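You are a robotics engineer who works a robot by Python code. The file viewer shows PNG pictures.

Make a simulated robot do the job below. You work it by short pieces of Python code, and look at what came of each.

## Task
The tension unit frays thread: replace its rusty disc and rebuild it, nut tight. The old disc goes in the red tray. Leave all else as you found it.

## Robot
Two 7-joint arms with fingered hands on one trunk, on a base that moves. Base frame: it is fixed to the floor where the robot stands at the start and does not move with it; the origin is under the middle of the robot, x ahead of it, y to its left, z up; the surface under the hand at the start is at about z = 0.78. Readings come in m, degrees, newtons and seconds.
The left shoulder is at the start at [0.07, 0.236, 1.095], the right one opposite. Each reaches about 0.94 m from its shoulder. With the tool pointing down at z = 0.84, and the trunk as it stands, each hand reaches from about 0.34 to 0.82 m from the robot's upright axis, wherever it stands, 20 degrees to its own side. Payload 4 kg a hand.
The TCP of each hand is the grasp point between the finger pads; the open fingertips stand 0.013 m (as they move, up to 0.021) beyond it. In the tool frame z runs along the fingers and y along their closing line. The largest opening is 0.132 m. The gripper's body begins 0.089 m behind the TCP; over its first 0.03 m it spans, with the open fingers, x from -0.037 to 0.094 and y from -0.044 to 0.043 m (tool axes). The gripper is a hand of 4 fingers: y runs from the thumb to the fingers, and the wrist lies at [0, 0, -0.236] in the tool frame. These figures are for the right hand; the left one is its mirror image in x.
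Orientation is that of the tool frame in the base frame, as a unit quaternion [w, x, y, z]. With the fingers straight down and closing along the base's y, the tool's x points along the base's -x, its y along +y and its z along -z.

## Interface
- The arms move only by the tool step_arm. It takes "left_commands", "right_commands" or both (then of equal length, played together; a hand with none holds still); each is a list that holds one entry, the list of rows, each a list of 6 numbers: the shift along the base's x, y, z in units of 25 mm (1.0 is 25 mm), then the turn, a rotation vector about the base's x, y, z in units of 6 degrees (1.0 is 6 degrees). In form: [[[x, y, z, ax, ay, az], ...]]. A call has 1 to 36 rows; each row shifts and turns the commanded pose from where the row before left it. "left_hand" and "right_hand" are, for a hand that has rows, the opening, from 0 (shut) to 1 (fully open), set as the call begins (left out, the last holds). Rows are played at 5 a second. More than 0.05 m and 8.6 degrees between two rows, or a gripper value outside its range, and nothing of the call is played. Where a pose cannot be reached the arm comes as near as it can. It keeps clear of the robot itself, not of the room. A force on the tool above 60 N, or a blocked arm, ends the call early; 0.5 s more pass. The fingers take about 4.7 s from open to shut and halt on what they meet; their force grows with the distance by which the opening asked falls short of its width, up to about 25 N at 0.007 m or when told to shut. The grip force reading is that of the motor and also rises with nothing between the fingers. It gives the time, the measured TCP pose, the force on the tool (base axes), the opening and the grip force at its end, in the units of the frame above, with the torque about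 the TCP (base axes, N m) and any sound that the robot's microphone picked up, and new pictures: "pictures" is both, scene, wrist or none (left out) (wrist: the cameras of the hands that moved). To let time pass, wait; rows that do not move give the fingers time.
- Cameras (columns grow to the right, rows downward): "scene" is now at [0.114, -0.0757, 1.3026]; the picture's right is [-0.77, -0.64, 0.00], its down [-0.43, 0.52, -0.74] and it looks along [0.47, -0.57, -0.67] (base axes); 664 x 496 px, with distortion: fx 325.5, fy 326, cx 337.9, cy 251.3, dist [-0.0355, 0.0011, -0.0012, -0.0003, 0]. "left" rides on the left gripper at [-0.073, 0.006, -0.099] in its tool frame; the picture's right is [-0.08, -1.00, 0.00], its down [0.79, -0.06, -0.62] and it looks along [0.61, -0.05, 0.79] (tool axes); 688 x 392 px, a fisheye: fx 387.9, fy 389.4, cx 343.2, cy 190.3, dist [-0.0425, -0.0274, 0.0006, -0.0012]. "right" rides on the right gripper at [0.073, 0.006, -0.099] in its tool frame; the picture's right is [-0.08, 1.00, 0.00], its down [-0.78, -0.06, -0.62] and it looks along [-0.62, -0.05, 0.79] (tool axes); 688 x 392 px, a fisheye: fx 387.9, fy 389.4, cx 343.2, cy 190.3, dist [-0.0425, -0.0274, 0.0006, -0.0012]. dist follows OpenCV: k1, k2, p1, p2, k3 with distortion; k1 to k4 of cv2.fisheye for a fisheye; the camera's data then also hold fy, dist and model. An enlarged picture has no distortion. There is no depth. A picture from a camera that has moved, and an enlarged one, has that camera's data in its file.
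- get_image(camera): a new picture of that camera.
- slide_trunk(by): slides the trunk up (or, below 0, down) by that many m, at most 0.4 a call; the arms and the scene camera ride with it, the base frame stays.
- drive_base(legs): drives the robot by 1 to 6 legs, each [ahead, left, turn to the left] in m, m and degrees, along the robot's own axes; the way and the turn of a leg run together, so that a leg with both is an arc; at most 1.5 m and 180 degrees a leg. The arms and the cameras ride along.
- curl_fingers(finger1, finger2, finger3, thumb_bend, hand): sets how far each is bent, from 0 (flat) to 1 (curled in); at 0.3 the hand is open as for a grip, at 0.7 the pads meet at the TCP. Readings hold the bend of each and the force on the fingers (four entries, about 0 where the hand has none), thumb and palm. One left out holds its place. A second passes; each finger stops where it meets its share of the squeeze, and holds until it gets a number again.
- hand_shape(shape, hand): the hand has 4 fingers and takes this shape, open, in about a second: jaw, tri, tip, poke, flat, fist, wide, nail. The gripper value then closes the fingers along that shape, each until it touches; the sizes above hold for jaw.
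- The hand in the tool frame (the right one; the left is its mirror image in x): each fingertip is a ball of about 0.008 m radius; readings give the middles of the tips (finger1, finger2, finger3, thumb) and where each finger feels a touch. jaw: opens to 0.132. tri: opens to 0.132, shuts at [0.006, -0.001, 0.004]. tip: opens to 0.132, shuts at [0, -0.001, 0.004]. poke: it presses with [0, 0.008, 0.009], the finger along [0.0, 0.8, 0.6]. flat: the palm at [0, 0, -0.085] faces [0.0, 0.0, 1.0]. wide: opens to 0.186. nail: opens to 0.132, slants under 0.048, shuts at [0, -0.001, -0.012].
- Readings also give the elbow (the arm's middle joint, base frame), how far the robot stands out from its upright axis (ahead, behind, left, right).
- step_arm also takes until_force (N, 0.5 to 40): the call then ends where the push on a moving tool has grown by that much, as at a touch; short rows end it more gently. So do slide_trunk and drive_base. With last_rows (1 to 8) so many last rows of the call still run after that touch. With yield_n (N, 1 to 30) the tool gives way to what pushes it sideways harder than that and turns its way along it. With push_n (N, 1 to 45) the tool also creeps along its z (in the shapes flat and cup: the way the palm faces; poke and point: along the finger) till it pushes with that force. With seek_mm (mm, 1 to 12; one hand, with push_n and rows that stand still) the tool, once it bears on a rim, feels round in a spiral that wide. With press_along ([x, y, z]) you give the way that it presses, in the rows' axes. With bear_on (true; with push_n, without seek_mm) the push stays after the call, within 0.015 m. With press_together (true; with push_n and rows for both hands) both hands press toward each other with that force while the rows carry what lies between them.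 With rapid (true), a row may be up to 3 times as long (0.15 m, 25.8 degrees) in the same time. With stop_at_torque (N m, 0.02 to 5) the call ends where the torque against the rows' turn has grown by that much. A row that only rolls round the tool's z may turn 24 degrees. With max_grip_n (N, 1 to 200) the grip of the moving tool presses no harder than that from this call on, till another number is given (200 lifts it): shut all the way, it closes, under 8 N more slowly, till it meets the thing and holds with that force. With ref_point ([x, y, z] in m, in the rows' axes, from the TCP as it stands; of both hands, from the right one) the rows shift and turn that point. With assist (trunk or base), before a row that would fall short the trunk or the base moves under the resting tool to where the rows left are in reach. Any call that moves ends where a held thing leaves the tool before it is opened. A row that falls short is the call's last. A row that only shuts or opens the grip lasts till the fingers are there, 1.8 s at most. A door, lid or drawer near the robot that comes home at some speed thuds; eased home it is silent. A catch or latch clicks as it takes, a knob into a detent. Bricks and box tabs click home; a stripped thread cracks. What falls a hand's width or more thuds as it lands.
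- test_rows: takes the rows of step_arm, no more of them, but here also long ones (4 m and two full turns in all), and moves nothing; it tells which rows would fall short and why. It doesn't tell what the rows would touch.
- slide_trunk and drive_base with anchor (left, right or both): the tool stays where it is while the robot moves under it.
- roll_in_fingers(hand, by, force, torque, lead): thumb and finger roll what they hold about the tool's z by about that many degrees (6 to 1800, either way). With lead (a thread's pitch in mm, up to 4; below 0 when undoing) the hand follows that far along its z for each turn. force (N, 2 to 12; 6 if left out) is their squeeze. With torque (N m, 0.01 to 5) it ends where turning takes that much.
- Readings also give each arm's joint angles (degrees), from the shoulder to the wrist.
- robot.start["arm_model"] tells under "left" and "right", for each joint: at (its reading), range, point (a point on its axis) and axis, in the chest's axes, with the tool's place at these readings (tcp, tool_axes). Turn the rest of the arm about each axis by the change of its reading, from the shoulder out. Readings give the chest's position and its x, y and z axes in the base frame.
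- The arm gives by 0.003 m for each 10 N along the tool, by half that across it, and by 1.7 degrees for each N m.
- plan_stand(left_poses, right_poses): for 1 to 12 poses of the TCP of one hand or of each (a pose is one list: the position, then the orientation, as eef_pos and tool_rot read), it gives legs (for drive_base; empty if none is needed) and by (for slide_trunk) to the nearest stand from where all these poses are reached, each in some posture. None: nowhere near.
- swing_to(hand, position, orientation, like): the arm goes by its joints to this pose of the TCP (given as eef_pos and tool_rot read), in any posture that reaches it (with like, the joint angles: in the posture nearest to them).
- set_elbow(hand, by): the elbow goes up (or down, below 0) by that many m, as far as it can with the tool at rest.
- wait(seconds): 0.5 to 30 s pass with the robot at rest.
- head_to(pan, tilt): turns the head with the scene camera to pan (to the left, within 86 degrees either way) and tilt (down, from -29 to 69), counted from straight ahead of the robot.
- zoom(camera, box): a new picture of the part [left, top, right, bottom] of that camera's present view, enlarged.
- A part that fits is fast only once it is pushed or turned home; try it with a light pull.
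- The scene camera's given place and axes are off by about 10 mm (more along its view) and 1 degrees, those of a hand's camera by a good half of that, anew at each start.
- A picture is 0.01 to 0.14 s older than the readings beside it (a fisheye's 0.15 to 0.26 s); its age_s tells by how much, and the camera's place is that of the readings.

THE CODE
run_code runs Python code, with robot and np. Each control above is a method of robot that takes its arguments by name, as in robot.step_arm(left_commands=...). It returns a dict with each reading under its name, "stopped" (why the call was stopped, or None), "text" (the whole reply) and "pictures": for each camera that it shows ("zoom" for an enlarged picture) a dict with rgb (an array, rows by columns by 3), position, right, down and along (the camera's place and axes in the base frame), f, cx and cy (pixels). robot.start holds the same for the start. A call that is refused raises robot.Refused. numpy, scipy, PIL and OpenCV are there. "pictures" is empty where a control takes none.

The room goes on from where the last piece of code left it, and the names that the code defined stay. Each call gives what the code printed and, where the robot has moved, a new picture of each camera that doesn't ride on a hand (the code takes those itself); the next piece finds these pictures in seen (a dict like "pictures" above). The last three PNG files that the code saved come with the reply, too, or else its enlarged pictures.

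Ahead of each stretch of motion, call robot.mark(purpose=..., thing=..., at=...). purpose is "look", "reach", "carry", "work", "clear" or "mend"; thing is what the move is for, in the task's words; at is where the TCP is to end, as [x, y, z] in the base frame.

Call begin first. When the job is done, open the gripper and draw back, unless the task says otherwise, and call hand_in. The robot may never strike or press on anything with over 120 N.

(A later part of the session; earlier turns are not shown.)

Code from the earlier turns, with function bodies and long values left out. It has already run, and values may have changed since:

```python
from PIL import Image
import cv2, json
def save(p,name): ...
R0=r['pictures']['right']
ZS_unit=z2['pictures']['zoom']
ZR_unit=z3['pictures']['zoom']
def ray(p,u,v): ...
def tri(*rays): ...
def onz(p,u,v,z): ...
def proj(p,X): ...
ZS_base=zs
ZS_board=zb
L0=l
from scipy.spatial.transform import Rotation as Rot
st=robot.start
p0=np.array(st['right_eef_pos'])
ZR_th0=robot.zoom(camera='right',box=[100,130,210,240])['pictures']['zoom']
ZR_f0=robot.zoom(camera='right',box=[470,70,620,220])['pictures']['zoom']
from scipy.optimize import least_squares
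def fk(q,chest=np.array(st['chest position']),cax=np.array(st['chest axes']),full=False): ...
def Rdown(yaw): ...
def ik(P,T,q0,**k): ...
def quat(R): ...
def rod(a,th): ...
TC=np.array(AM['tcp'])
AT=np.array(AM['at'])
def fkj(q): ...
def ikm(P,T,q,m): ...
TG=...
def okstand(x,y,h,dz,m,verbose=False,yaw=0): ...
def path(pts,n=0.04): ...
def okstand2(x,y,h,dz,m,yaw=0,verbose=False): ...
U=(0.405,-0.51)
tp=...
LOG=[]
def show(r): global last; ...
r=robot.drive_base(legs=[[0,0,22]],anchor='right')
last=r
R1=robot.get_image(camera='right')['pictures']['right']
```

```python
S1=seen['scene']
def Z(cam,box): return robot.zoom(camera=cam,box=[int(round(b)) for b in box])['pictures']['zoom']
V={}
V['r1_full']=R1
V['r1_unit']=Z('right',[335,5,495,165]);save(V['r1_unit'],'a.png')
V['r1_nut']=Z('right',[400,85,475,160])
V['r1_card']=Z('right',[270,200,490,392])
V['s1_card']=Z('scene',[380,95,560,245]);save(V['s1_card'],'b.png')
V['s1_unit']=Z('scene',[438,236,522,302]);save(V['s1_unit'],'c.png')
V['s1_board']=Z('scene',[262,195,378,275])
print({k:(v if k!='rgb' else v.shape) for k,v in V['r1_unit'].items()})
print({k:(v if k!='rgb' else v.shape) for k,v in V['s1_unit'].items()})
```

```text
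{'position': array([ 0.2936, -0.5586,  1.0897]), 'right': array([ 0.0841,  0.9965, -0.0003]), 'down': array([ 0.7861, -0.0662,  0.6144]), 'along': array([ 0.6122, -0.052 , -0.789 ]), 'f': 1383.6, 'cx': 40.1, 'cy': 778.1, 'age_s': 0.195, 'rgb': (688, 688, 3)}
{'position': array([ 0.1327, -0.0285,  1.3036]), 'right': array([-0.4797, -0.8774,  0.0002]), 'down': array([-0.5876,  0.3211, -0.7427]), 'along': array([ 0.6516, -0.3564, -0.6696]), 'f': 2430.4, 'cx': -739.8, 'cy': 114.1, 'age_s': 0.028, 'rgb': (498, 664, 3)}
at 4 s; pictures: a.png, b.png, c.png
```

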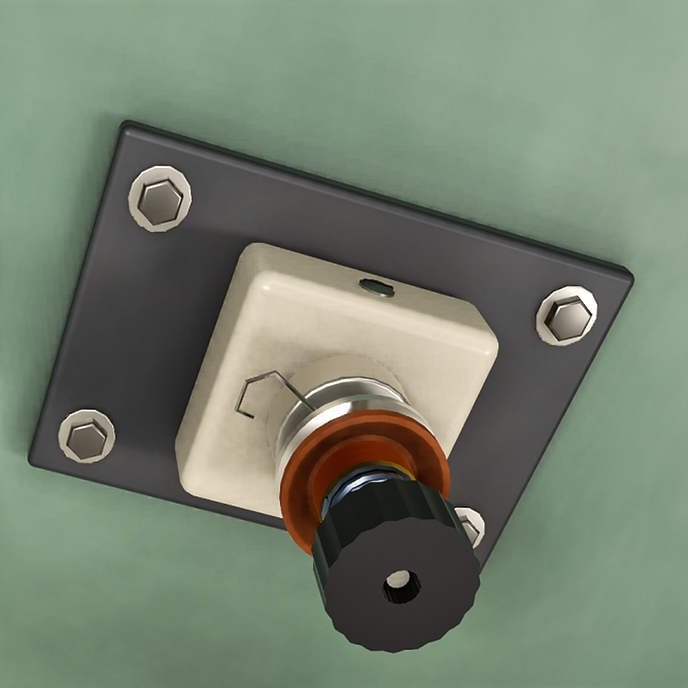

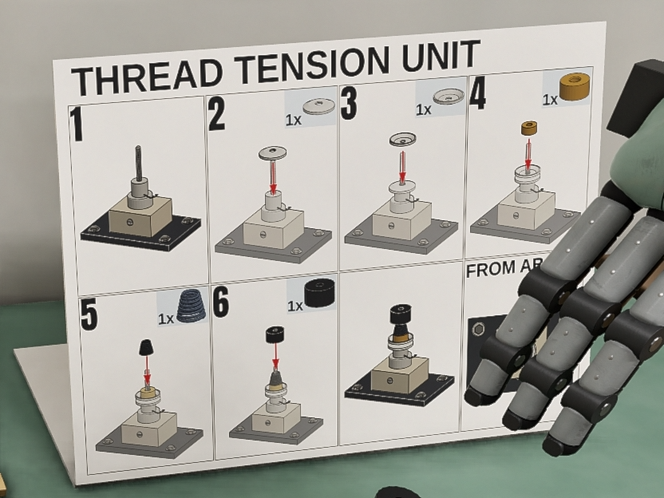

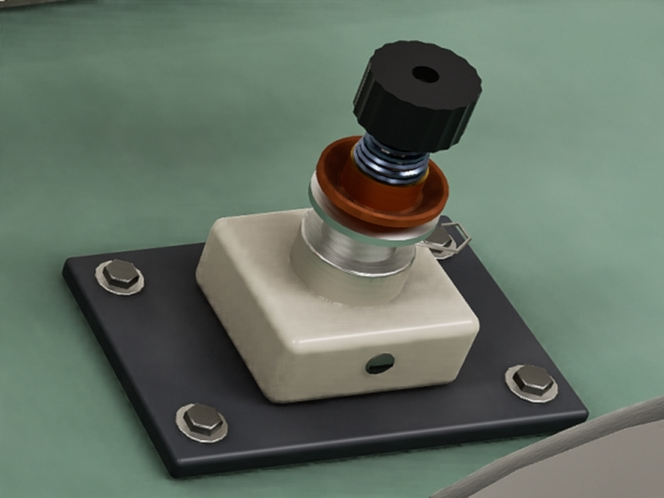

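```python
def Rof(r):
    w,x,y,z=r['right_tool_rot'];return Rot.from_quat([x,y,z,w]).as_matrix()
def pos(): return np.array(last['right_eef_pos'])
def mkrows(P,yaw=None,via=None,step=0.03,nmin=2,R=None):
    a=pos();P=np.array(P,float)
    ctrl=[a]+[np.array(v,float) for v in (via or [])]+[P]
    def bez(t):
        c=list(ctrl)
        while len(c)>1:c=[(1-t)*u+t*v for u,v in zip(c[:-1],c[1:])]
        return c[0]
    ts=np.linspace(0,1,200);B=np.array([bez(t) for t in ts]);s=np.r_[0,np.cumsum(np.linalg.norm(np.diff(B,axis=0),axis=1))]
    if R is None and yaw is not None: R=Rdown(yaw)
    rv=np.zeros(3) if R is None else Rot.from_matrix(R@Rof(last).T).as_rotvec(degrees=True)
    n=int(min(36,max(nmin,np.ceil(1.5*s[-1]/step),np.ceil(1.5*np.linalg.norm(rv)/7))))
    u=np.linspace(0,1,n+1);u=3*u**2-2*u**3
    pts=np.array([bez(np.interp(k*s[-1],s,ts)) if s[-1]>1e-9 else a for k in u])
    return [[float(x) for x in np.r_[(pts[i+1]-pts[i])/0.025,rv*(u[i+1]-u[i])/6]] for i in range(n)]
def go(P,yaw=None,via=None,step=0.03,nmin=2,open_=None,R=None,still=0,**k):
    rows=mkrows(P,yaw,via,step,nmin,R)+[[0]*6]*still
    if open_ is not None:k['right_hand']=open_/0.132
    r=robot.step_arm(right_commands=[rows],**k);show(r);return r
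YAW=-30
robot.mark(purpose='reach',thing='nut',at=[0.398,-0.507,0.88])
r=robot.hand_shape(shape='tip',hand='right');show(r)
go([0.398,-0.507,0.932],yaw=YAW,open_=0.05,nmin=10)
V['r2_full']=robot.get_image(camera='right')['pictures']['right'];save(V['r2_full'],'a.png')
```

```text
stopped: None t 4.5
  eef_pos [0.3657, -0.5652, 0.9916]
  tool_rot [-0.003, 0.004, 1.0, 0.001]
  wrist_force [-0.2, 0.5, -0.1]
  wrist_torque [0.01, -0.03, -0.03]
  opening 0.132
  grip_force 0.1
  finger forces [0.0, 0.0, 0.1, 0.1, 0.0, 0.0]
  fingertips [[0.0233, 0.0997, -0.0101], [0.0005, 0.0745, 0.0052], [-0.0228, 0.1, -0.0094], [0.0004, -0.0762, 0.0036]]
  joint angles [43.1, 142.0, -51.8, 104.6, -84.7, 35.0, -1.3]
stopped: None t 7.6
  eef_pos [0.3968, -0.5061, 0.9344]
  tool_rot [-0.001, 0.259, 0.966, -0.001]
  wrist_force [0.0, 0.3, -0.5]
  wrist_torque [0.0, -0.02, 0.01]
  opening 0.0507
  grip_force 0.0
  finger forces [0.0, 0.0, 0.0, 0.1, 0.0, 0.0]
  fingertips [[0.0239, 0.0988, -0.0076], [-0.0001, 0.034, 0.0047], [-0.0229, 0.0982, -0.0089], [0.0, -0.0356, 0.0039]]
  joint angles [41.1, 139.1, -52.6, 117.1, -72.9, 30.6, 46.4]
  | right joints allow a turn about the tool's z of: [120.0, -220.0]
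at 8 s; pictures: scene, a.png
```

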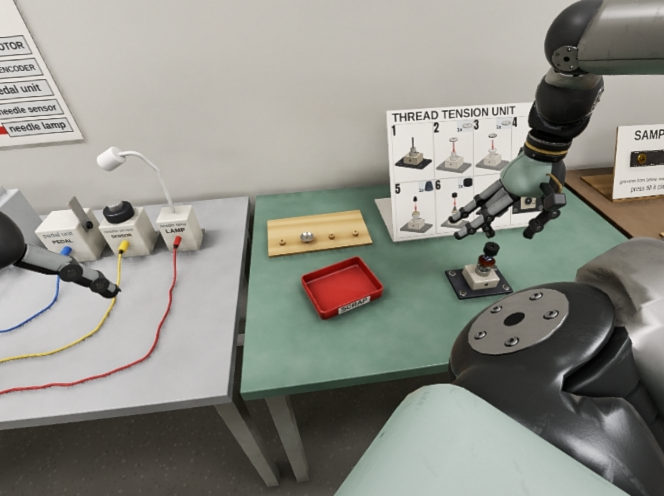

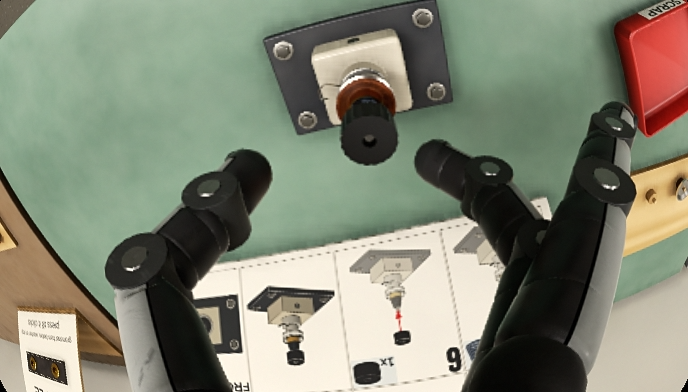

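```python
ST={'r1':LOG[0],'r2':last}
V['r2_unit']=Z('right',[260,0,460,180]);save(V['r2_unit'],'a.png')
V['r2_nut']=Z('right',[315,60,425,170]);save(V['r2_nut'],'b.png')
V['r2_card']=Z('right',[240,215,470,392])
V['r2_th']=Z('right',[205,130,295,220]);V['r2_f']=Z('right',[395,115,485,205])
Image.fromarray(np.hstack([V['r2_th']['rgb'],V['r2_f']['rgb']])).save('c.png')
V['r2_board']=Z('right',[620,160,688,228])
V['s2_hand']=Z('scene',[445,190,565,280])
for k in ('r2_unit','r2_nut','r2_th','r2_f'):print({k:(v if k!='rgb' else v.shape) for k,v in V[k].items()})
```

```text
{'position': array([ 0.3361, -0.465 ,  1.0319]), 'right': array([ 0.5637,  0.8259, -0.    ]), 'down': array([ 0.6498, -0.4435,  0.6172]), 'along': array([ 0.5098, -0.348 , -0.7868]), 'f': 1169.2, 'cx': 282.5, 'cy': 688.4, 'age_s': 0.179, 'rgb': (688, 688, 3)}
{'position': array([ 0.3361, -0.465 ,  1.0319]), 'right': array([ 0.5637,  0.8259, -0.    ]), 'down': array([ 0.6498, -0.4435,  0.6172]), 'along': array([ 0.5098, -0.348 , -0.7868]), 'f': 2264.6, 'cx': 175.9, 'cy': 806.3, 'age_s': 0.179, 'rgb': (688, 688, 3)}
{'position': array([ 0.3361, -0.465 ,  1.0319]), 'right': array([ 0.5637,  0.8259, -0.    ]), 'down': array([ 0.6498, -0.4435,  0.6172]), 'along': array([ 0.5098, -0.348 , -0.7868]), 'f': 2566.5, 'cx': 990.0, 'cy': 451.6, 'age_s': 0.179, 'rgb': (688, 688, 3)}
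{'position': array([ 0.3361, -0.465 ,  1.0319]), 'right': array([ 0.5637,  0.8259, -0.    ]), 'down': array([ 0.6498, -0.4435,  0.6172]), 'along': array([ 0.5098, -0.348 , -0.7868]), 'f': 2566.5, 'cx': -331.0, 'cy': 558.9, 'age_s': 0.179, 'rgb': (688, 688, 3)}
at 8 s; pictures: a.png, b.png, c.png
```

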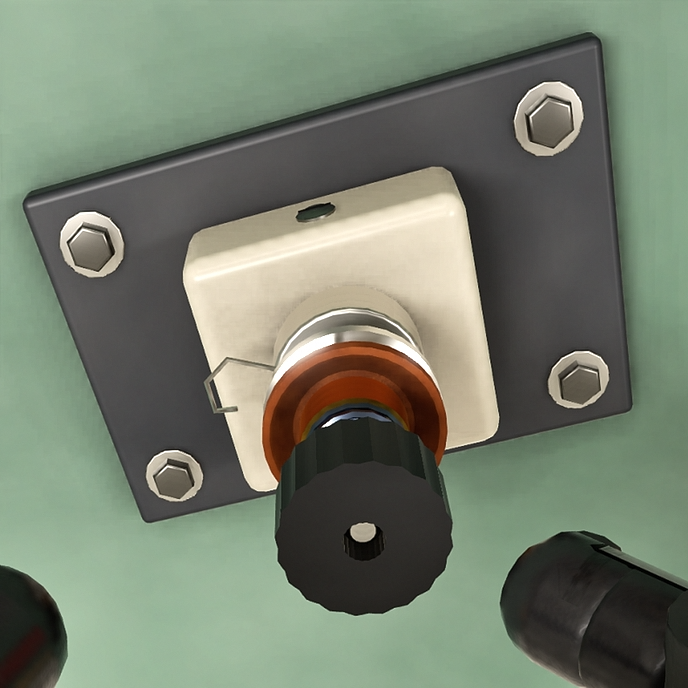

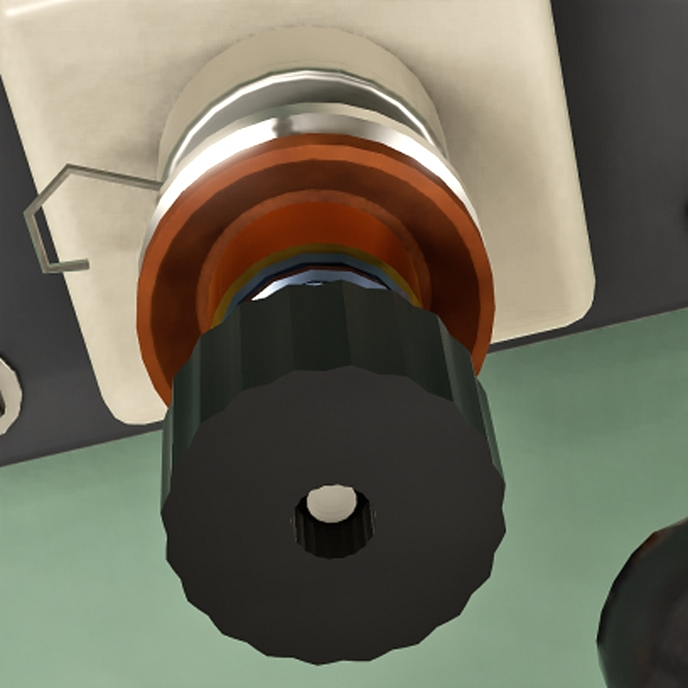

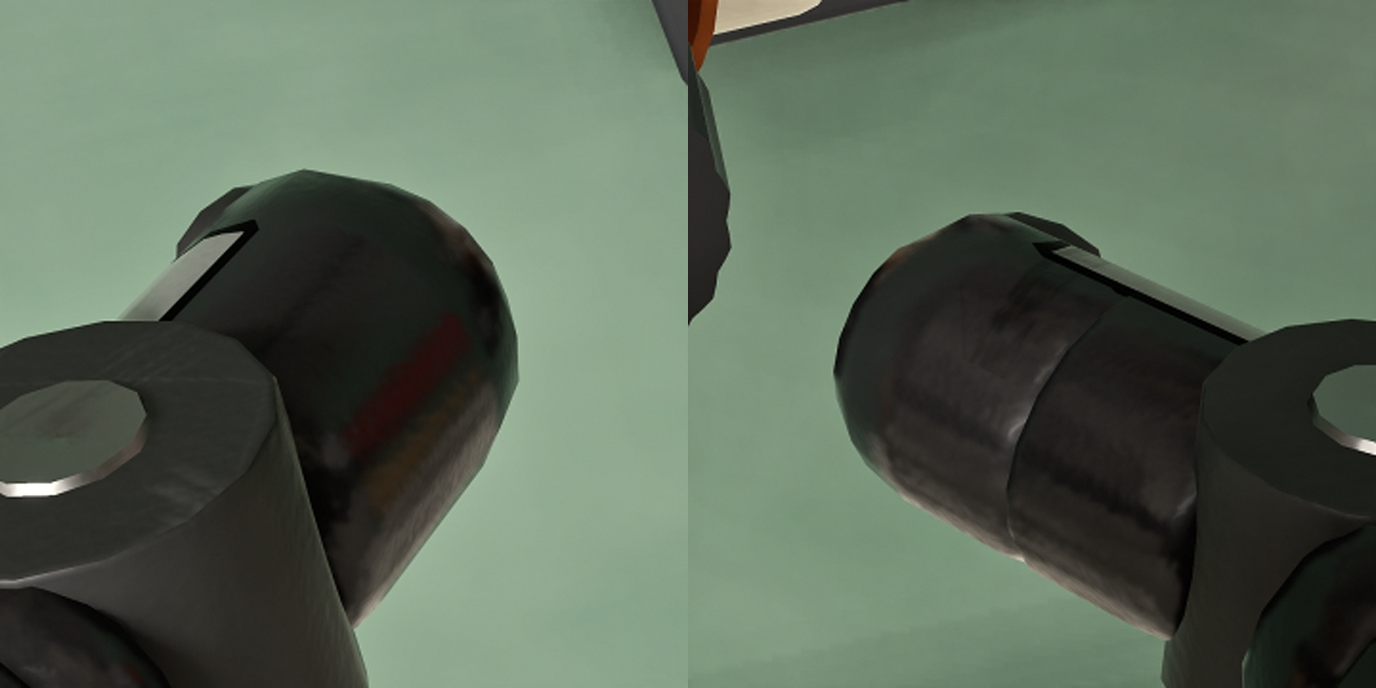

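```python
V.update(r0_full=R0,r0_unit=ZR_unit,r0_th=ZR_th0,r0_f=ZR_f0,s0_unit=ZS_unit,s0_base=ZS_base,s0_board=ZS_board)
ST['r0']=st
def camR(p):
    M=np.array([p['right'],p['down'],p['along']]).T;u,s,vt=np.linalg.svd(M);return u@vt
# nominal mount
Ms=[Rof(ST[k]).T@camR(V[k+'_full']) for k in ('r0','r2')]
u,s,vt=np.linalg.svd(sum(Ms));MR=u@vt
MT=np.mean([(camR(V[k+'_full'])@MR.T).T@(V[k+'_full']['position']-np.array(ST[k]['right_eef_pos'])) for k in ('r0','r2')],axis=0)
print(MR,MT)
def toolpose(p):
    R=camR(p)@MR.T;return p['position']-R@MT,R
def nrm(p,u,v):
    o,d=ray(p,u,v);d=np.linalg.solve(np.array([p['right'],p['down'],p['along']]).T,d);return d/np.linalg.norm(d)
sift=cv2.SIFT_create(4000)
def match(a,b,n=25,thr=1.0):
    ga,gb=[cv2.cvtColor(V[k]['rgb'],cv2.COLOR_RGB2GRAY) for k in (a,b)]
    ka,da=sift.detectAndCompute(ga,None);kb,db=sift.detectAndCompute(gb,None)
    m=[x for x,y in cv2.BFMatcher().knnMatch(da,db,k=2) if x.distance<0.75*y.distance]
    A=np.float32([ka[x.queryIdx].pt for x in m]);B=np.float32([kb[x.trainIdx].pt for x in m])
    H,k=cv2.findHomography(A,B,cv2.RANSAC,thr);k=k.ravel()>0;A=A[k];print(a,b,len(m),k.sum())
    sel=[0]
    while len(sel)<min(n,len(A)): sel.append(int(np.argmax(np.min(np.linalg.norm(A[:,None]-A[sel][None],axis=2),axis=1))))
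    A=A[sel];return A,cv2.perspectiveTransform(A[None],H)[0]
OBS=[] # (point, view, u, v, sigma px)
A,B=match('r1_card','r2_card',12)
for i,(a,b) in enumerate(zip(A,B)): OBS+=[(f'c{i}','r1_card',*a,0.5),(f'c{i}','r2_card',*b,0.5)]
# washers: wA near,-y ; wB near,+y ; wC far,-y ; wD far,+y
OBS+=[('wA','r1_unit',159.5,198.5,1),('wB','r1_unit',567,316,1),('wC','r1_unit',86.5,435.5,1),('nut','r1_unit',401.5,585.5,1),
('wA','r2_unit',92.5,244,1),('wB','r2_unit',548.5,118.5,1),('wC','r2_unit',174.5,475.5,1),('wD','r2_unit',578.5,379.5,1),('nut','r2_nut',334,521,2),
('nut','r0_unit',360.5,554,1.5),('wB','r0_unit',588.5,181,1.5),
('nut','s0_unit',338.5,93,1.5),('wA','s0_base',483,304,1),('wB','s0_base',256,404,1),('wD','s0_base',174,305.5,1),
('nut','s1_unit',425.5,74,1),('wA','s1_unit',531.5,383.5,1),('wB','s1_unit',202.5,423,1),('wD','s1_unit',120.5,277.5,1)]
SIL=[('r2_th',3,[(305,170),(389,184),(443,212),(493,262),(514,326),(518,380)]),('r2_f',1,[(282,215),(209,250),(169,298),(146,372),(162,437),(184,473)]),
('r0_th',3,[(330,221),(360,218),(405,223),(465,251),(497,288),(509,345)]),('r0_f',0,[(318,155),(285,158),(243,178),(218,205),(210,230),(211,258)]),
('r0_f',1,[(226,351),(190,367),(168,391),(163,415),(164,437)]),('r0_f',2,[(182,505),(152,514),(131,538),(126,560),(127,580)])]
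CAL={}
def rv(v):
    a=np.linalg.norm(v);return np.eye(3) if a<1e-12 else rod(v/a,a)
def bundle(extra=None,usesil=True,verbose=True):
    names=sorted({o[0] for o in OBS});poses=sorted({o[1].split('_')[0] for o in OBS}|{s[0].split('_')[0] for s in SIL})
    D=[nrm(V[o[1]],o[2],o[3]) for o in OBS];CR={k:camR(V[k]) for k in {o[1] for o in OBS}}
    DS=[np.array([nrm(V[v],*q) for q in pts]) for v,i,pts in SIL]
    X0=[]
    for n in names:
        rs=[ray(V[o[1]],o[2],o[3]) for o in OBS if o[0]==n]
        if n.startswith('p'): o,d=rs[-1];X0.append(o+d*(0.805-o[2])/d[2])
        else: X0.append(tri(*rs)[0])
    n1=14;n2=n1+6*len(poses);n3=n2+3*len(SIL)
    x0=np.r_[np.zeros(12),0.0085,0.0095,np.zeros(n3-n1),np.ravel(X0)]
    def f(x,rep=False):
        X=dict(zip(names,x[n3:].reshape(-1,3)));pn=dict(zip(poses,x[n1:n2].reshape(-1,6)));tn=x[n2:n3].reshape(-1,3)
        cal={'r':(rv(x[0:3]),x[3:6]),'s':(rv(x[6:9]),x[9:12])};res=[];pr={k:rv(v[:3]) for k,v in pn.items()}
        for o,d in zip(OBS,D):
            p=V[o[1]];k=o[1].split('_')[0];dR,dt=cal[k[0]];R=pr[k]@CR[o[1]]
            y=(R@dR).T@(X[o[0]]-p['position']-R@dt-pn[k][3:]);e=(y[:2]/y[2]-d[:2]/d[2])*p['f'];res+=list(e/o[4])
            if rep and np.linalg.norm(e)>2*o[4]:print('  res',o[:2],e)
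        if usesil:
            for (v,i,pts),ds,t in zip(SIL,DS,tn):
                c=np.array(ST[v.split('_')[0]]['right_fingertips'][i])+t;dR,dt=cal['r'];y=dR.T@(MR.T@(c-MT)-dt)
                e=np.linalg.norm(np.cross(ds,y),axis=1)-(x[13] if i==3 else x[12]);res+=list(e/0.00015)
                if rep and verbose>1:print(v,i,e*1000,t*1000)
        res+=list(tn.ravel()/0.0005)+list(x[0:3]/0.01)+list(x[3:6]/0.006)+list(x[6:9]/0.017)+list(x[9:12]/0.012)+[(x[12]-.0085)/.001,(x[13]-.0095)/.001]
        for k in poses: s=4 if k[1:]=='0' else 1;res+=list(pn[k][:3]/0.001/s)+list(pn[k][3:]/0.0003/s)
        res+=[(X[k][2]-X['wA'][2])/1e-4 for k in ('wB','wC','wD')]+list((X['wA']+X['wD']-X['wB']-X['wC'])[:2]/1e-4)+[(X['wB']-X['wA'])@(X['wC']-X['wA'])/1e-5]
        res+=list(((X['wA']+X['wD'])/2-X['nut'])[:2]/3e-4)
        if extra:res+=extra(X)
        return np.array(res)
    s=least_squares(f,x0,x_scale=1e-3,max_nfev=30);x=s.x;sd=np.sqrt(np.diag(np.linalg.inv(s.jac.T@s.jac)))
    f(x,True);X=dict(zip(names,x[n3:].reshape(-1,3)));SD=dict(zip(names,sd[n3:].reshape(-1,3)))
    print('cost',s.cost,len(s.fun)-len(x));print('hand',np.degrees(x[:3]),x[3:6]*1000,'sd',np.degrees(sd[:3]),sd[3:6]*1000);print('scene',np.degrees(x[6:9]),x[9:12]*1000,'radii',x[12:14])
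    for n in names:
        if not n.startswith('c'):print(n,X[n],SD[n]*1000)
    CAL.update(r=(rv(x[0:3]),x[3:6]),s=(rv(x[6:9]),x[9:12]),pn=dict(zip(poses,x[n1:n2].reshape(-1,6))))
    return X
X=bundle(usesil=False);X=bundle(verbose=2);print(CAL['pn'])
```

```text
[[-0.0758 -0.7841 -0.616 ]
 [ 0.9971 -0.0605 -0.0457]
 [-0.0014 -0.6177  0.7864]] [ 0.0734  0.0054 -0.0978]
r1_card r2_card 164 69
cost 8.128297792005345 43
hand [ 0.3717 -0.4163 -0.2906] [ 3.1373  1.7227 -2.1476] sd [0.1716 0.2589 0.3145] [1.6149 3.6189 4.3802]
scene [-0.0744 -1.1048 -0.0519] [-5.793   3.0158 12.8084] radii [0.0085 0.0095]
nut [ 0.4191 -0.5046  0.8803] [1.2221 1.2312 5.6233]
wA [ 0.3769 -0.54    0.7847] [1.2966 1.3327 5.8707]
wB [ 0.409  -0.4505  0.7847] [1.4562 1.4619 5.8689]
wC [ 0.429  -0.5586  0.7846] [1.1688 1.1631 5.8708]
wD [ 0.4611 -0.4691  0.7847] [1.3428 1.3122 5.8727]
r2_th 3 [ 0.0695 -0.1091 -0.0503  0.1422 -0.0497  0.0534] [-0.2413  0.5534 -0.018 ]
r2_f 1 [ 0.0813 -0.0237 -0.0704  0.088  -0.021   0.0285] [ 0.1792 -0.2981  0.1248]
r0_th 3 [ 0.0296 -0.0577 -0.0986  0.036   0.1068 -0.0619] [-0.571   0.2419 -0.1752]
r0_f 0 [ 0.0038 -0.0362  0.0064  0.1223 -0.0282 -0.1128] [0.5683 0.3174 0.1142]
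r0_f 1 [-0.0645 -0.0238  0.1406 -0.0877  0.0288] [-0.4411 -0.4304 -0.0415]
r0_f 2 [-0.1151  0.1534  0.0333 -0.1298  0.0186] [0.1129 0.118  0.056 ]
cost 21.914508039506796 77
hand [ 0.3663 -0.3855 -0.1696] [ 1.2849  3.0778 -9.3437] sd [0.1618 0.181  0.1661] [0.5963 0.4575 0.56  ]
scene [-0.0568 -1.0651  0.0139] [-6.6706  0.7767  3.444 ] radii [0.0081 0.01  ]
nut [ 0.4165 -0.505   0.8851] [0.6188 0.3865 0.9677]
wA [ 0.3739 -0.5404  0.7889] [0.5963 0.5447 1.4313]
wB [ 0.4063 -0.4502  0.7889] [0.6963 0.5357 1.4311]
wC [ 0.4264 -0.5593  0.7889] [0.7121 0.5739 1.4326]
wD [ 0.4589 -0.4691  0.7889] [0.8184 0.5356 1.4364]
{'r0': array([ 0.0023, -0.0007, -0.0011,  0.0002, -0.0005,  0.0003]), 'r1': array([-0.    , -0.0004,  0.002 , -0.0003,  0.0004,  0.0003]), 'r2': array([ 0.0001,  0.0004, -0.0015,  0.0003, -0.0004, -0.0004]), 's0': array([ 0.0003,  0.0007, -0.0002,  0.0001, -0.0001, -0.0002]), 's1': array([ 0.    , -0.0001,  0.0001, -0.    ,  0.    ,  0.    ])}
at 8 s; pictures: none, as the robot has not moved
```

```python
g=robot.get_image(camera='right');print(g['text'],list(g.keys()));print(g['pictures']['right']['position'])
for k in ('r0','r1','r2'):print(k,(camR(V[k+'_full'])@MR.T).T@(V[k+'_full']['position']-np.array(ST[k]['right_eef_pos'])))
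w,x,y,z=st['left_tool_rot'];print(Rot.from_quat([x,y,z,w]).as_matrix().T@(L0['position']-np.array(st['left_eef_pos'])))
MT=(camR(V['r0_full'])@MR.T).T@(V['r0_full']['position']-np.array(ST['r0']['right_eef_pos']))
print(toolpose(V['r2_full']))
X=bundle()
def cor(p,kind,pose=None):
    q=dict(p);dR,dt=CAL[kind];R=camR(p);o=np.array(p['position'],float)
    if pose in CAL['pn']: R=rv(CAL['pn'][pose][:3])@R;o=o+CAL['pn'][pose][3:]
    q['position']=o+R@dt;R=R@dR;q['right'],q['down'],q['along']=R.T;return q
def C(k): return cor(V[k],k[0],k.split('_')[0])
def circ(c,r,n=72):
    a=np.linspace(0,2*np.pi,n,endpoint=False);return np.array(c)+r*np.c_[np.cos(a),np.sin(a),0*a]
def overlay(p,circles,name=None,sc=1):
    im=cv2.resize(p['rgb'],None,fx=sc,fy=sc,interpolation=cv2.INTER_CUBIC)
    cols=[(255,0,0),(0,255,0),(0,255,255),(255,255,0),(255,0,255),(80,80,255)]
    for i,(c,r) in enumerate(circles):
        for P in circ(c,r,48):
            u=(proj(p,P)+0.5)*sc-0.5;cv2.circle(im,(int(u[0]*16),int(u[1]*16)),14,cols[i%6],-1,cv2.LINE_AA,4)
    if name:Image.fromarray(im).save(name)
    return im
def fitring(obs,xy,z0=0.86,r0=0.01):
    def f(x): return [np.linalg.norm(onz(p,u,v,x[0])[:2]-xy)-x[1] for p,pts in obs for u,v in pts]
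    s=least_squares(f,[z0,r0],x_scale=1e-3);return s.x,np.abs(s.fun).max()*1000
UX=X['nut'][:2];s0=C('s0_unit');r2=C('r2_nut')
print('nut top',fitring([(r2,[(161,512),(318,665),(507,530),(347,366)]),(s0,[(263,92),(340,48),(415,97),(340,141)])],UX))
print('nut hole',fitring([(r2,[(293,518),(331,559),(375,520),(335,484)])],UX))
print('nut bot',fitring([(r2,[(340,280),(245,301),(435,313)]),(s0,[(260,158),(335,205),(411,160)])],UX))
print('disc rim top',fitring([(r2,[(139,300),(318,145),(494,300)]),(s0,[(241,252),(330,307),(418,256)])],UX))
print('disc rim bot',fitring([(r2,[(137,290),(318,133),(493,290)]),(s0,[(241,260),(330,316),(417,264)])],UX))
print('low disc rim bot',fitring([(r2,[(310,102)]),(s0,[(239,288),(328,345),(414,294)])],UX))
print('spacer top',fitring([(r2,[(318,243),(215,315),(422,305)]),(s0,[(277,228),(330,261),(385,230)])],UX))
print('spacer bot',fitring([(r2,[(315,202),(207,295),(420,285)])],UX))
```

```text
taken ['stopped', 'text', 'taken', 'pictures']
[ 0.3361 -0.465   1.0319]
r0 [ 0.0736  0.0057 -0.0982]
r1 [ 0.0726  0.0059 -0.0978]
r2 [ 0.0732  0.0051 -0.0975]
[-0.0726  0.0061 -0.0984]
(array([ 0.3969, -0.5068,  0.9337]), array([[-0.8663,  0.4995, -0.0013],
       [ 0.4995,  0.8663, -0.0009],
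       [ 0.0006, -0.0014, -1.    ]]))
cost 22.138813120998062 77
hand [ 0.3804 -0.3794 -0.1802] [ 1.0037  3.0603 -8.9188] sd [0.1618 0.181  0.1661] [0.5964 0.4576 0.56  ]
scene [-0.0667 -1.0697  0.0076] [-6.1965  0.7569  4.0646] radii [0.0081 0.01  ]
nut [ 0.4165 -0.5053  0.8849] [0.6187 0.3864 0.9678]
wA [ 0.3739 -0.5407  0.7887] [0.5961 0.5445 1.4316]
wB [ 0.4063 -0.4506  0.7887] [0.6961 0.5356 1.4314]
wC [ 0.4264 -0.5596  0.7887] [0.712  0.5736 1.4328]
wD [ 0.4588 -0.4695  0.7887] [0.8184 0.5354 1.4367]
nut top (array([0.8848, 0.0136]), np.float64(0.2756114900333111))
nut hole (array([0.8851, 0.0033]), np.float64(0.16587496731851684))
nut bot (array([0.8702, 0.0137]), np.float64(0.20503866042185204))
disc rim top (array([0.848 , 0.0164]), np.float64(0.25045050608458325))
disc rim bot (array([0.8458, 0.0165]), np.float64(0.12236848879540463))
low disc rim bot (array([0.8386, 0.0165]), np.float64(0.007973508909547844))
spacer top (array([0.8535, 0.0098]), np.float64(0.35338168639927753))
spacer bot (array([0.8456, 0.0099]), np.float64(0.0755827319332495))
at 8 s; pictures: none, as the robot has not moved
```

```python
def campose():
    return toolpose(robot.get_image(camera='right')['pictures']['right'])
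def pos(): return campose()[0]
def snap(tag,box=[245,85,445,265]):
    V[tag+'_full']=robot.get_image(camera='right')['pictures']['right'];V[tag+'_z']=Z('right',box);ST[tag]=last
    P,R=toolpose(V[tag+'_full']);print(tag,'tcp by cam',P,'rot err',Rot.from_matrix(R@Rdown(YAW).T).as_rotvec(degrees=True))
    return V[tag+'_z']
def sz(P,half=28):
    p=cor(robot.get_image(camera='scene')['pictures']['scene'],'s');u,v=proj(p,P);return Z('scene',[u-half,v-half*.75,u+half,v+half*.75])
robot.mark(purpose='reach',thing='nut',at=[0.4165,-0.5053,0.882])
go([*UX,0.882],yaw=YAW,via=[[*UX,0.925]],open_=0.042,nmin=9)
save(snap('r3'),'a.png');V['s3_z']=sz([*UX,0.875]);save(V['s3_z'],'b.png')
```

```text
stopped: None t 9.8
  eef_pos [0.4171, -0.5044, 0.8812]
  tool_rot [-0.001, 0.259, 0.966, -0.001]
  wrist_force [-1.5, 0.5, -0.4]
  wrist_torque [0.03, 0.01, -0.06]
  opening 0.0434
  grip_force 0.0
  finger forces [0.1, 0.0, 0.1, 0.0, 0.0, 0.0]
  fingertips [[0.0239, 0.0988, -0.0076], [-0.0002, 0.0291, 0.0046], [-0.0229, 0.0982, -0.0089], [0.0002, -0.0307, 0.0029]]
  joint angles [40.9, 132.8, -57.3, 116.5, -68.7, 24.1, 49.5]
  | right joints allow a turn about the tool's z of: [120.0, -230.0]
r3 tcp by cam [ 0.4164 -0.504   0.8809] rot err [-0.1372  0.1215  0.0151]
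at 10 s; pictures: scene, a.png, b.png
```

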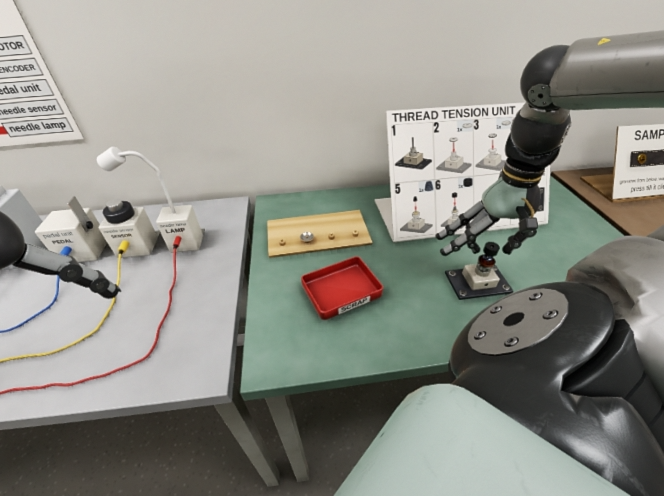

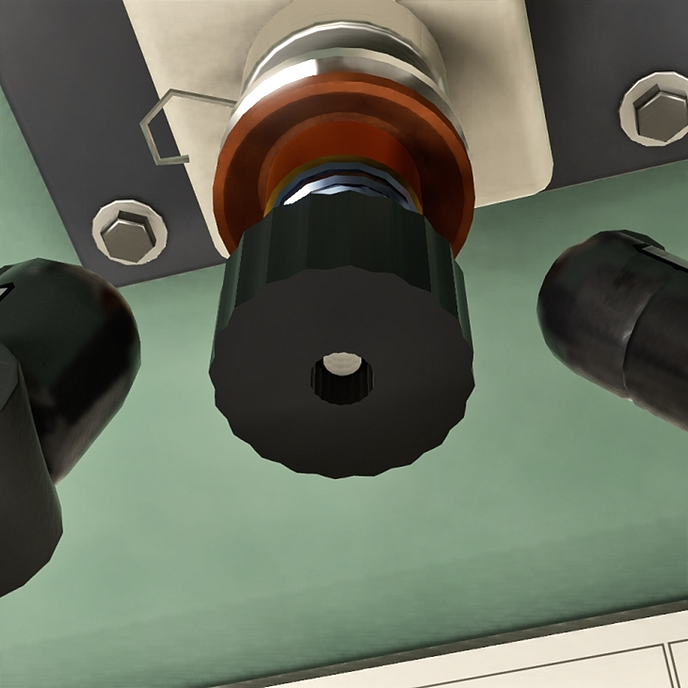

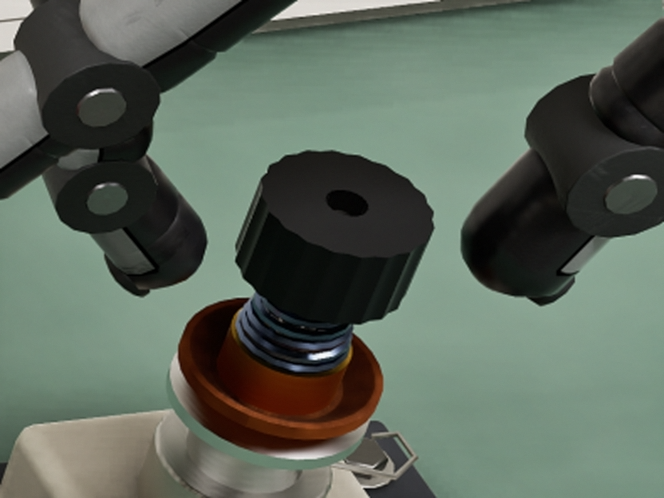

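```python
OBS+=[('nut','r3_z',341.5,377.5,1.2),('wC','r3_z',129.5,232,1),('wD','r3_z',659.5,108,1.5),('nut','s3_z',346.5,202.5,1.5)]
SIL+=[('r3_z',3,[(40,258),(80,265),(107,280),(130,305),(139,335),(141,360)]),('r3_z',1,[(603,231),(570,246),(548,272),(537,306),(543,335),(553,350)])]
X=bundle();UX=X['nut'][:2];print(CAL['pn']['r3'])
def ballray(p,pts):
    D=np.array([ray(p,*q)[1] for q in pts]);a=np.linalg.lstsq(D,np.ones(len(D)),rcond=None)[0];return p['position'],a/np.linalg.norm(a)
s3=C('s3_z');r3=C('r3_z')
P,R=toolpose(V['r3_z']);P=P+CAL['pn']['r3'][3:]
print('tcp',P,'nut in tool',R.T@(X['nut']-P))
im=s3['rgb'].copy()
for i,rad in ((1,0.0081),(3,0.010)):
    c=P+R@np.array(last['right_fingertips'][i]);u=proj(s3,c);print(c,u)
    d=c-s3['position'];d/=np.linalg.norm(d);e1=np.cross(d,[0,0,1]);e1/=np.linalg.norm(e1);e2=np.cross(d,e1)
    for a in np.linspace(0,6.28,40): cv2.circle(im,tuple(proj(s3,c+rad*(np.cos(a)*e1+np.sin(a)*e2)).round().astype(int).tolist()),1,(255,255,0),-1)
Image.fromarray(im).save('a.png')
print('stud top',fitring([(r3,[(323,362),(362,362),(342,376)]),(C('r2_nut'),[(306,500),(357,500),(331,523)])],UX,0.88,0.002))
```

```text
cost 32.47036911497301 97
hand [ 0.3275 -0.2315 -0.2058] [ 0.4863  3.0729 -8.9473] sd [0.1445 0.1581 0.1549] [0.5006 0.3996 0.5233]
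scene [-0.0155 -1.1984 -0.072 ] [-7.1327  2.1881  1.1037] radii [0.0081 0.0099]
nut [ 0.4176 -0.5049  0.8836] [0.4986 0.3244 0.7664]
wA [ 0.3748 -0.5405  0.787 ] [0.4828 0.4947 1.1369]
wB [ 0.4073 -0.4498  0.787 ] [0.5771 0.4252 1.1392]
wC [ 0.4278 -0.5594  0.787 ] [0.5627 0.5165 1.1357]
wD [ 0.4602 -0.4687  0.787 ] [0.662  0.4195 1.142 ]
[-0.0005  0.0004 -0.0008 -0.0003 -0.0005  0.0001]
tcp [ 0.4161 -0.5044  0.881 ] nut in tool [-0.0015  0.0004 -0.0026]
[ 0.4308 -0.4793  0.8763] [162.7577 237.629 ]
[ 0.4005 -0.5309  0.8782] [528.2245 236.6294]
stud top (array([0.8804, 0.0021]), np.float64(0.29036911314307623))
at 10 s; pictures: a.png
```

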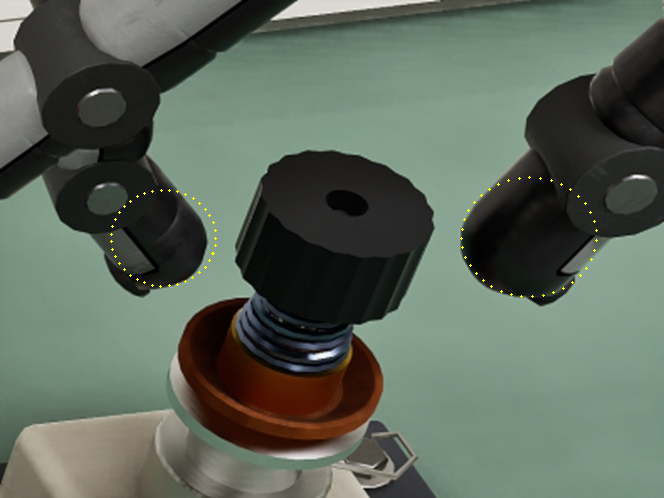

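```python
def step(d,n=1,open_=None,still=0,rot=(0,0,0),**k):
    rows=[[float(x) for x in np.r_[np.array(d)/0.025/n,np.array(rot)/6/n]]]*n+[[0]*6]*still
    if open_ is not None:k['right_hand']=open_/0.132
    r=robot.step_arm(right_commands=[rows],**k);show(r);return r
step([0.0012,-0.0005,0],n=2,open_=0.032)
robot.mark(purpose='work',thing='nut',at=[0.4175,-0.505,0.892])
r=robot.roll_in_fingers(hand='right',by=-360,lead=-1.0,force=6);show(r)
save(snap('r4'),'a.png');V['s4_z']=sz([*UX,0.875]);save(V['s4_z'],'b.png')
```

```text
stopped: None t 11.1
  eef_pos [0.4182, -0.5049, 0.8827]
  tool_rot [-0.001, 0.259, 0.966, -0.001]
  wrist_force [-0.2, -0.1, -0.4]
  wrist_torque [0.05, 0.04, 0.02]
  opening 0.0326
  grip_force 0.1
  finger forces [0.0, 0.0, 0.0, 0.1, 0.0, 0.1]
  fingertips [[0.0239, 0.0988, -0.0076], [-0.0005, 0.0249, 0.0057], [-0.0229, 0.0982, -0.0089], [0.0, -0.0256, 0.0028]]
  joint angles [40.6, 132.6, -56.9, 116.1, -68.8, 24.2, 49.4]
  | right joints allow a turn about the tool's z of: [120.0, -230.0]
stopped: None t 33.1
  eef_pos [0.4168, -0.5048, 0.8827]
  tool_rot [0.002, 0.966, -0.258, 0.002]
  wrist_force [0.7, -0.3, 0.0]
  wrist_torque [-0.04, -0.02, 0.02]
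  opening 0.0288
  grip_force 0.0
  finger forces [0.1, 0.0, 0.0, 0.1, 0.0, 0.0]
  fingertips [[0.0226, 0.0921, -0.0039], [-0.0003, 0.0241, 0.0064], [-0.0226, 0.0997, -0.0105], [0.0006, -0.0256, 0.0039]]
  joint angles [21.7, 142.9, -59.2, 118.9, -44.3, 30.1, -123.9]
  | right_mean force: [0.64, -0.48, 0.13] | fingers rolled: -360.0 | strokes: 3
r4 tcp by cam [ 0.4158 -0.5051  0.881 ] rot err [   0.4888   -0.4809 -179.9873]
at 33 s; pictures: scene, a.png, b.png
```

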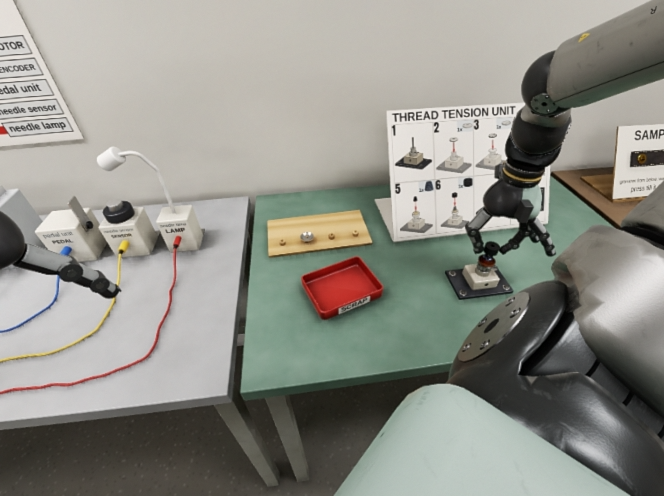

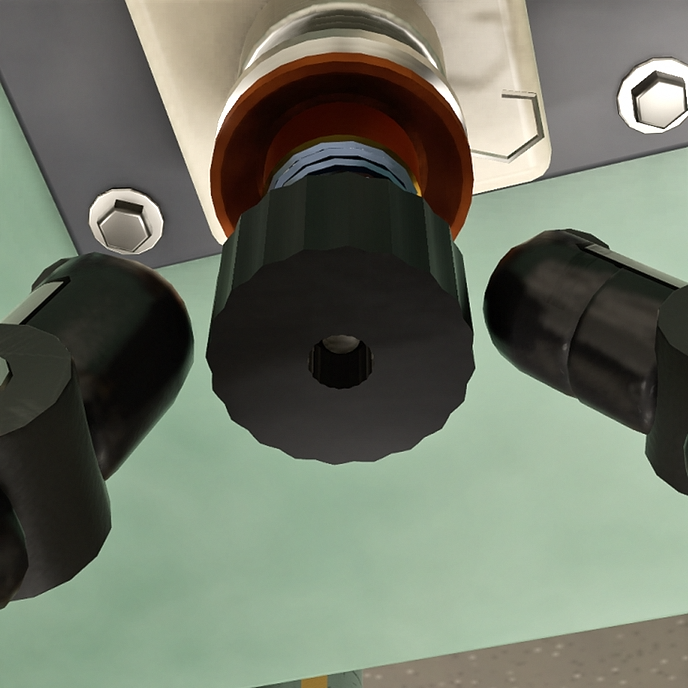

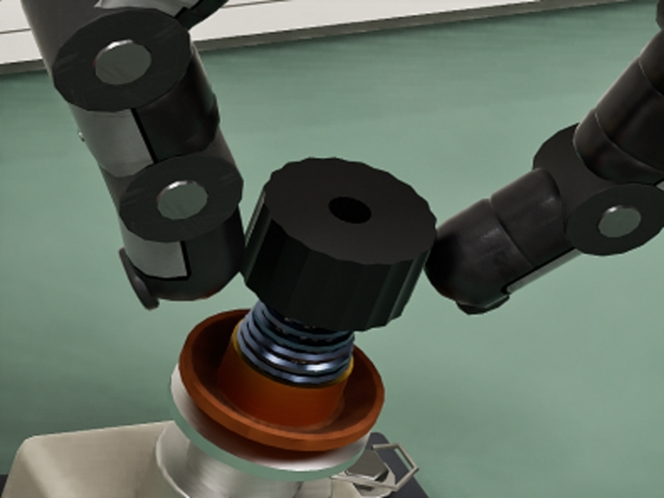

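```python
OBS+=[('wB','r4_z',126,220.5,1),('wA','r4_z',656,95.5,1.5),('n4','r4_z',340,361.5,1.2),('n4','s4_z',348.5,209.5,1.5)]
ex1=lambda X:list((X['n4']-X['nut'])[:2]/1.5e-4)
X=bundle(ex1);UX=X['nut'][:2];print({k:v*1000 for k,v in CAL['pn'].items()})
for k,n,d in (('s3_z',(346.5,202.5),[(177,352),(280,425),(383,385)]),('s4_z',(348.5,209.5),[(179,363),(282,436),(384,397)])):
    p=C(k);o,dd=ray(p,*n);zt=tri((o,dd),(np.r_[UX,0],np.array([0,0,1.])))[0][2];print(k,zt,fitring([(p,d)],UX),p['cx'],p['cy'],p['f'],p['position'])
```

```text
cost 39.25297723674505 104
hand [ 0.3285 -0.2855 -0.3468] [ 0.1972  3.1533 -9.2237] sd [0.133  0.1307 0.1459] [0.387  0.3785 0.4831]
scene [-0.1012 -1.2369 -0.1547] [-6.0034  1.4967  0.4664] radii [0.0082 0.0097]
n4 [ 0.4172 -0.5055  0.8853] [0.2849 0.2417 0.5943]
nut [ 0.4172 -0.5055  0.8835] [0.2629 0.2171 0.549 ]
wA [ 0.3745 -0.5415  0.7866] [0.2995 0.2843 0.8647]
wB [ 0.4068 -0.4505  0.7866] [0.3196 0.3166 0.8631]
wC [ 0.4275 -0.5603  0.7866] [0.327  0.3093 0.8691]
wD [ 0.4598 -0.4693  0.7866] [0.3584 0.3269 0.8714]
{'r0': array([ 1.6387, -0.1745, -0.724 ,  0.2076, -0.5553,  0.3515]), 'r1': array([-0.3616, -0.3444,  2.1995, -0.4116,  0.3014,  0.3682]), 'r2': array([ 0.7672,  0.152 , -0.9444,  0.5913,  0.0215, -0.5974]), 'r3': array([-0.5438,  0.4898, -0.89  , -0.4007, -0.6348,  0.0203]), 'r4': array([ 0.7781, -0.0853, -0.457 ,  0.2123,  0.3434,  0.1878]), 's0': array([-0.4866,  1.0693, -0.8835, -0.03  , -0.238 , -0.2574]), 's1': array([ 0.506 ,  0.0233,  0.2952,  0.0066,  0.0593, -0.0264]), 's3': array([ 0.1589,  0.0889,  0.0066, -0.0063,  0.0127, -0.0188]), 's4': array([-0.5712, -0.1781, -0.1846, -0.0027, -0.0539,  0.0605])}
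s3_z 0.8835638538762085 (array([0.8467, 0.0169]), np.float64(0.5491293285088128)) -1452.2 262.5 3757.7 [ 0.1354 -0.0231  1.3026]
s4_z 0.8852078880045889 (array([0.8477, 0.0169]), np.float64(0.30689102487366227)) -1452.2 274.1 3757.7 [ 0.1355 -0.0229  1.3025]
at 33 s; pictures: none, as the robot has not moved
```

```python
r=robot.roll_in_fingers(hand='right',by=-1440,lead=-1.0,force=6);show(r)
save(snap('r5'),'a.png');V['s5_z']=sz([*UX,0.875]);save(V['s5_z'],'b.png')
```

```text
stopped: None t 97.0
  eef_pos [0.4178, -0.5063, 0.8841]
  tool_rot [0.0, 1.0, -0.003, 0.001]
  wrist_force [-0.1, 0.8, -0.7]
  wrist_torque [-0.03, 0.01, -0.05]
  opening 0.0289
  grip_force 0.1
  finger forces [0.0, 0.0, 0.0, 0.0, 0.1, 0.1]
  fingertips [[0.023, 0.0977, -0.0081], [-0.0004, 0.0238, 0.0059], [-0.0232, 0.0981, -0.008], [0.0006, -0.0256, 0.0039]]
  joint angles [20.6, 143.7, -59.0, 118.3, -43.4, 31.5, -153.6]
  | right_mean force: [-0.43, -0.18, -0.22] | fingers rolled: -930.0 | strokes: 6
r5 tcp by cam [ 0.4166 -0.5056  0.8842] rot err [   0.3009    0.0992 -150.5041]
at 97 s; pictures: scene, a.png, b.png
```

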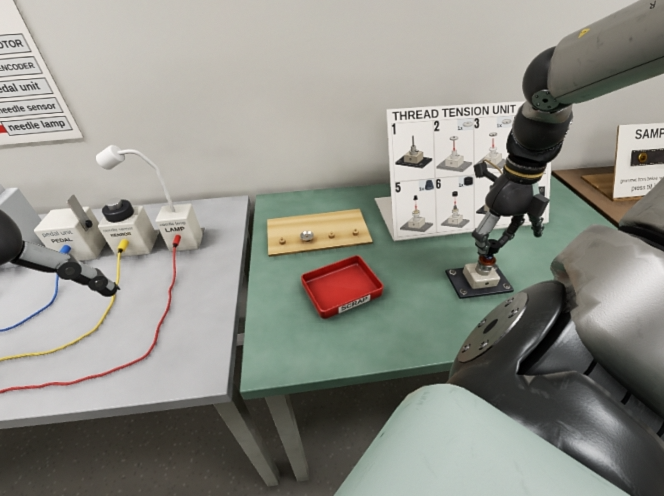

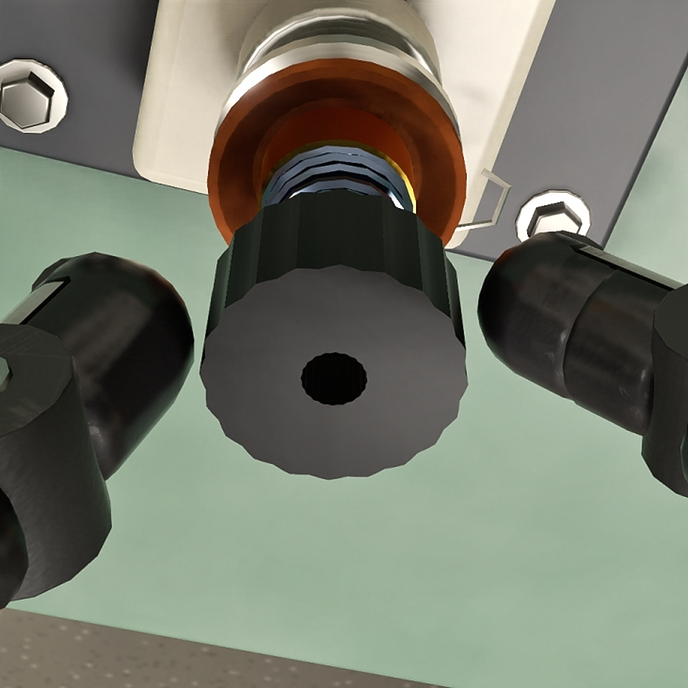

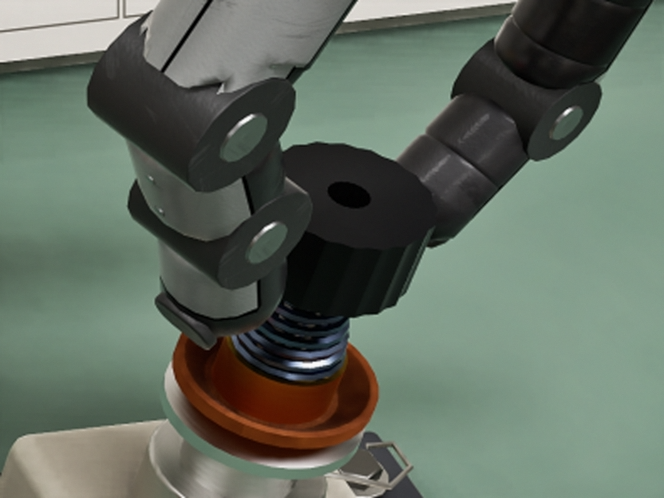

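```python
r=robot.roll_in_fingers(hand='right',by=-1080,lead=-1.0,force=6);show(r)
save(snap('r6'),'a.png');V['s6_z']=sz([*UX,0.875]);save(V['s6_z'],'b.png')
```

```text
stopped: it has come off its thread and is still held t 112.2
  eef_pos [0.4168, -0.5048, 0.891]
  tool_rot [0.001, 1.0, -0.001, 0.001]
  wrist_force [1.6, 1.3, -1.0]
  wrist_torque [0.0, -0.01, -0.02]
  opening 0.0209
  grip_force 5.7
  finger forces [0.0, 5.5, 0.0, 0.0, 6.6, 0.0]
  fingertips [[0.0237, 0.0774, 0.0039], [0.0008, 0.0192, 0.0046], [-0.0226, 0.08, 0.0036], [-0.0002, -0.0199, 0.004]]
  joint angles [25.6, 142.0, -57.6, 118.0, -50.4, 30.7, -155.9]
  | right_touch: [-, [0.001, 0.0125, 0.0048], -, [-0.0007, -0.0128, 0.0037]] | fingers rolled: -180.0 | strokes: 2 | stopped: it has come off its thread and is still held
r6 tcp by cam [ 0.4181 -0.5066  0.8881] rot err [   0.3103   -0.2048 -150.1225]
at 112 s; pictures: scene, a.png, b.png
```

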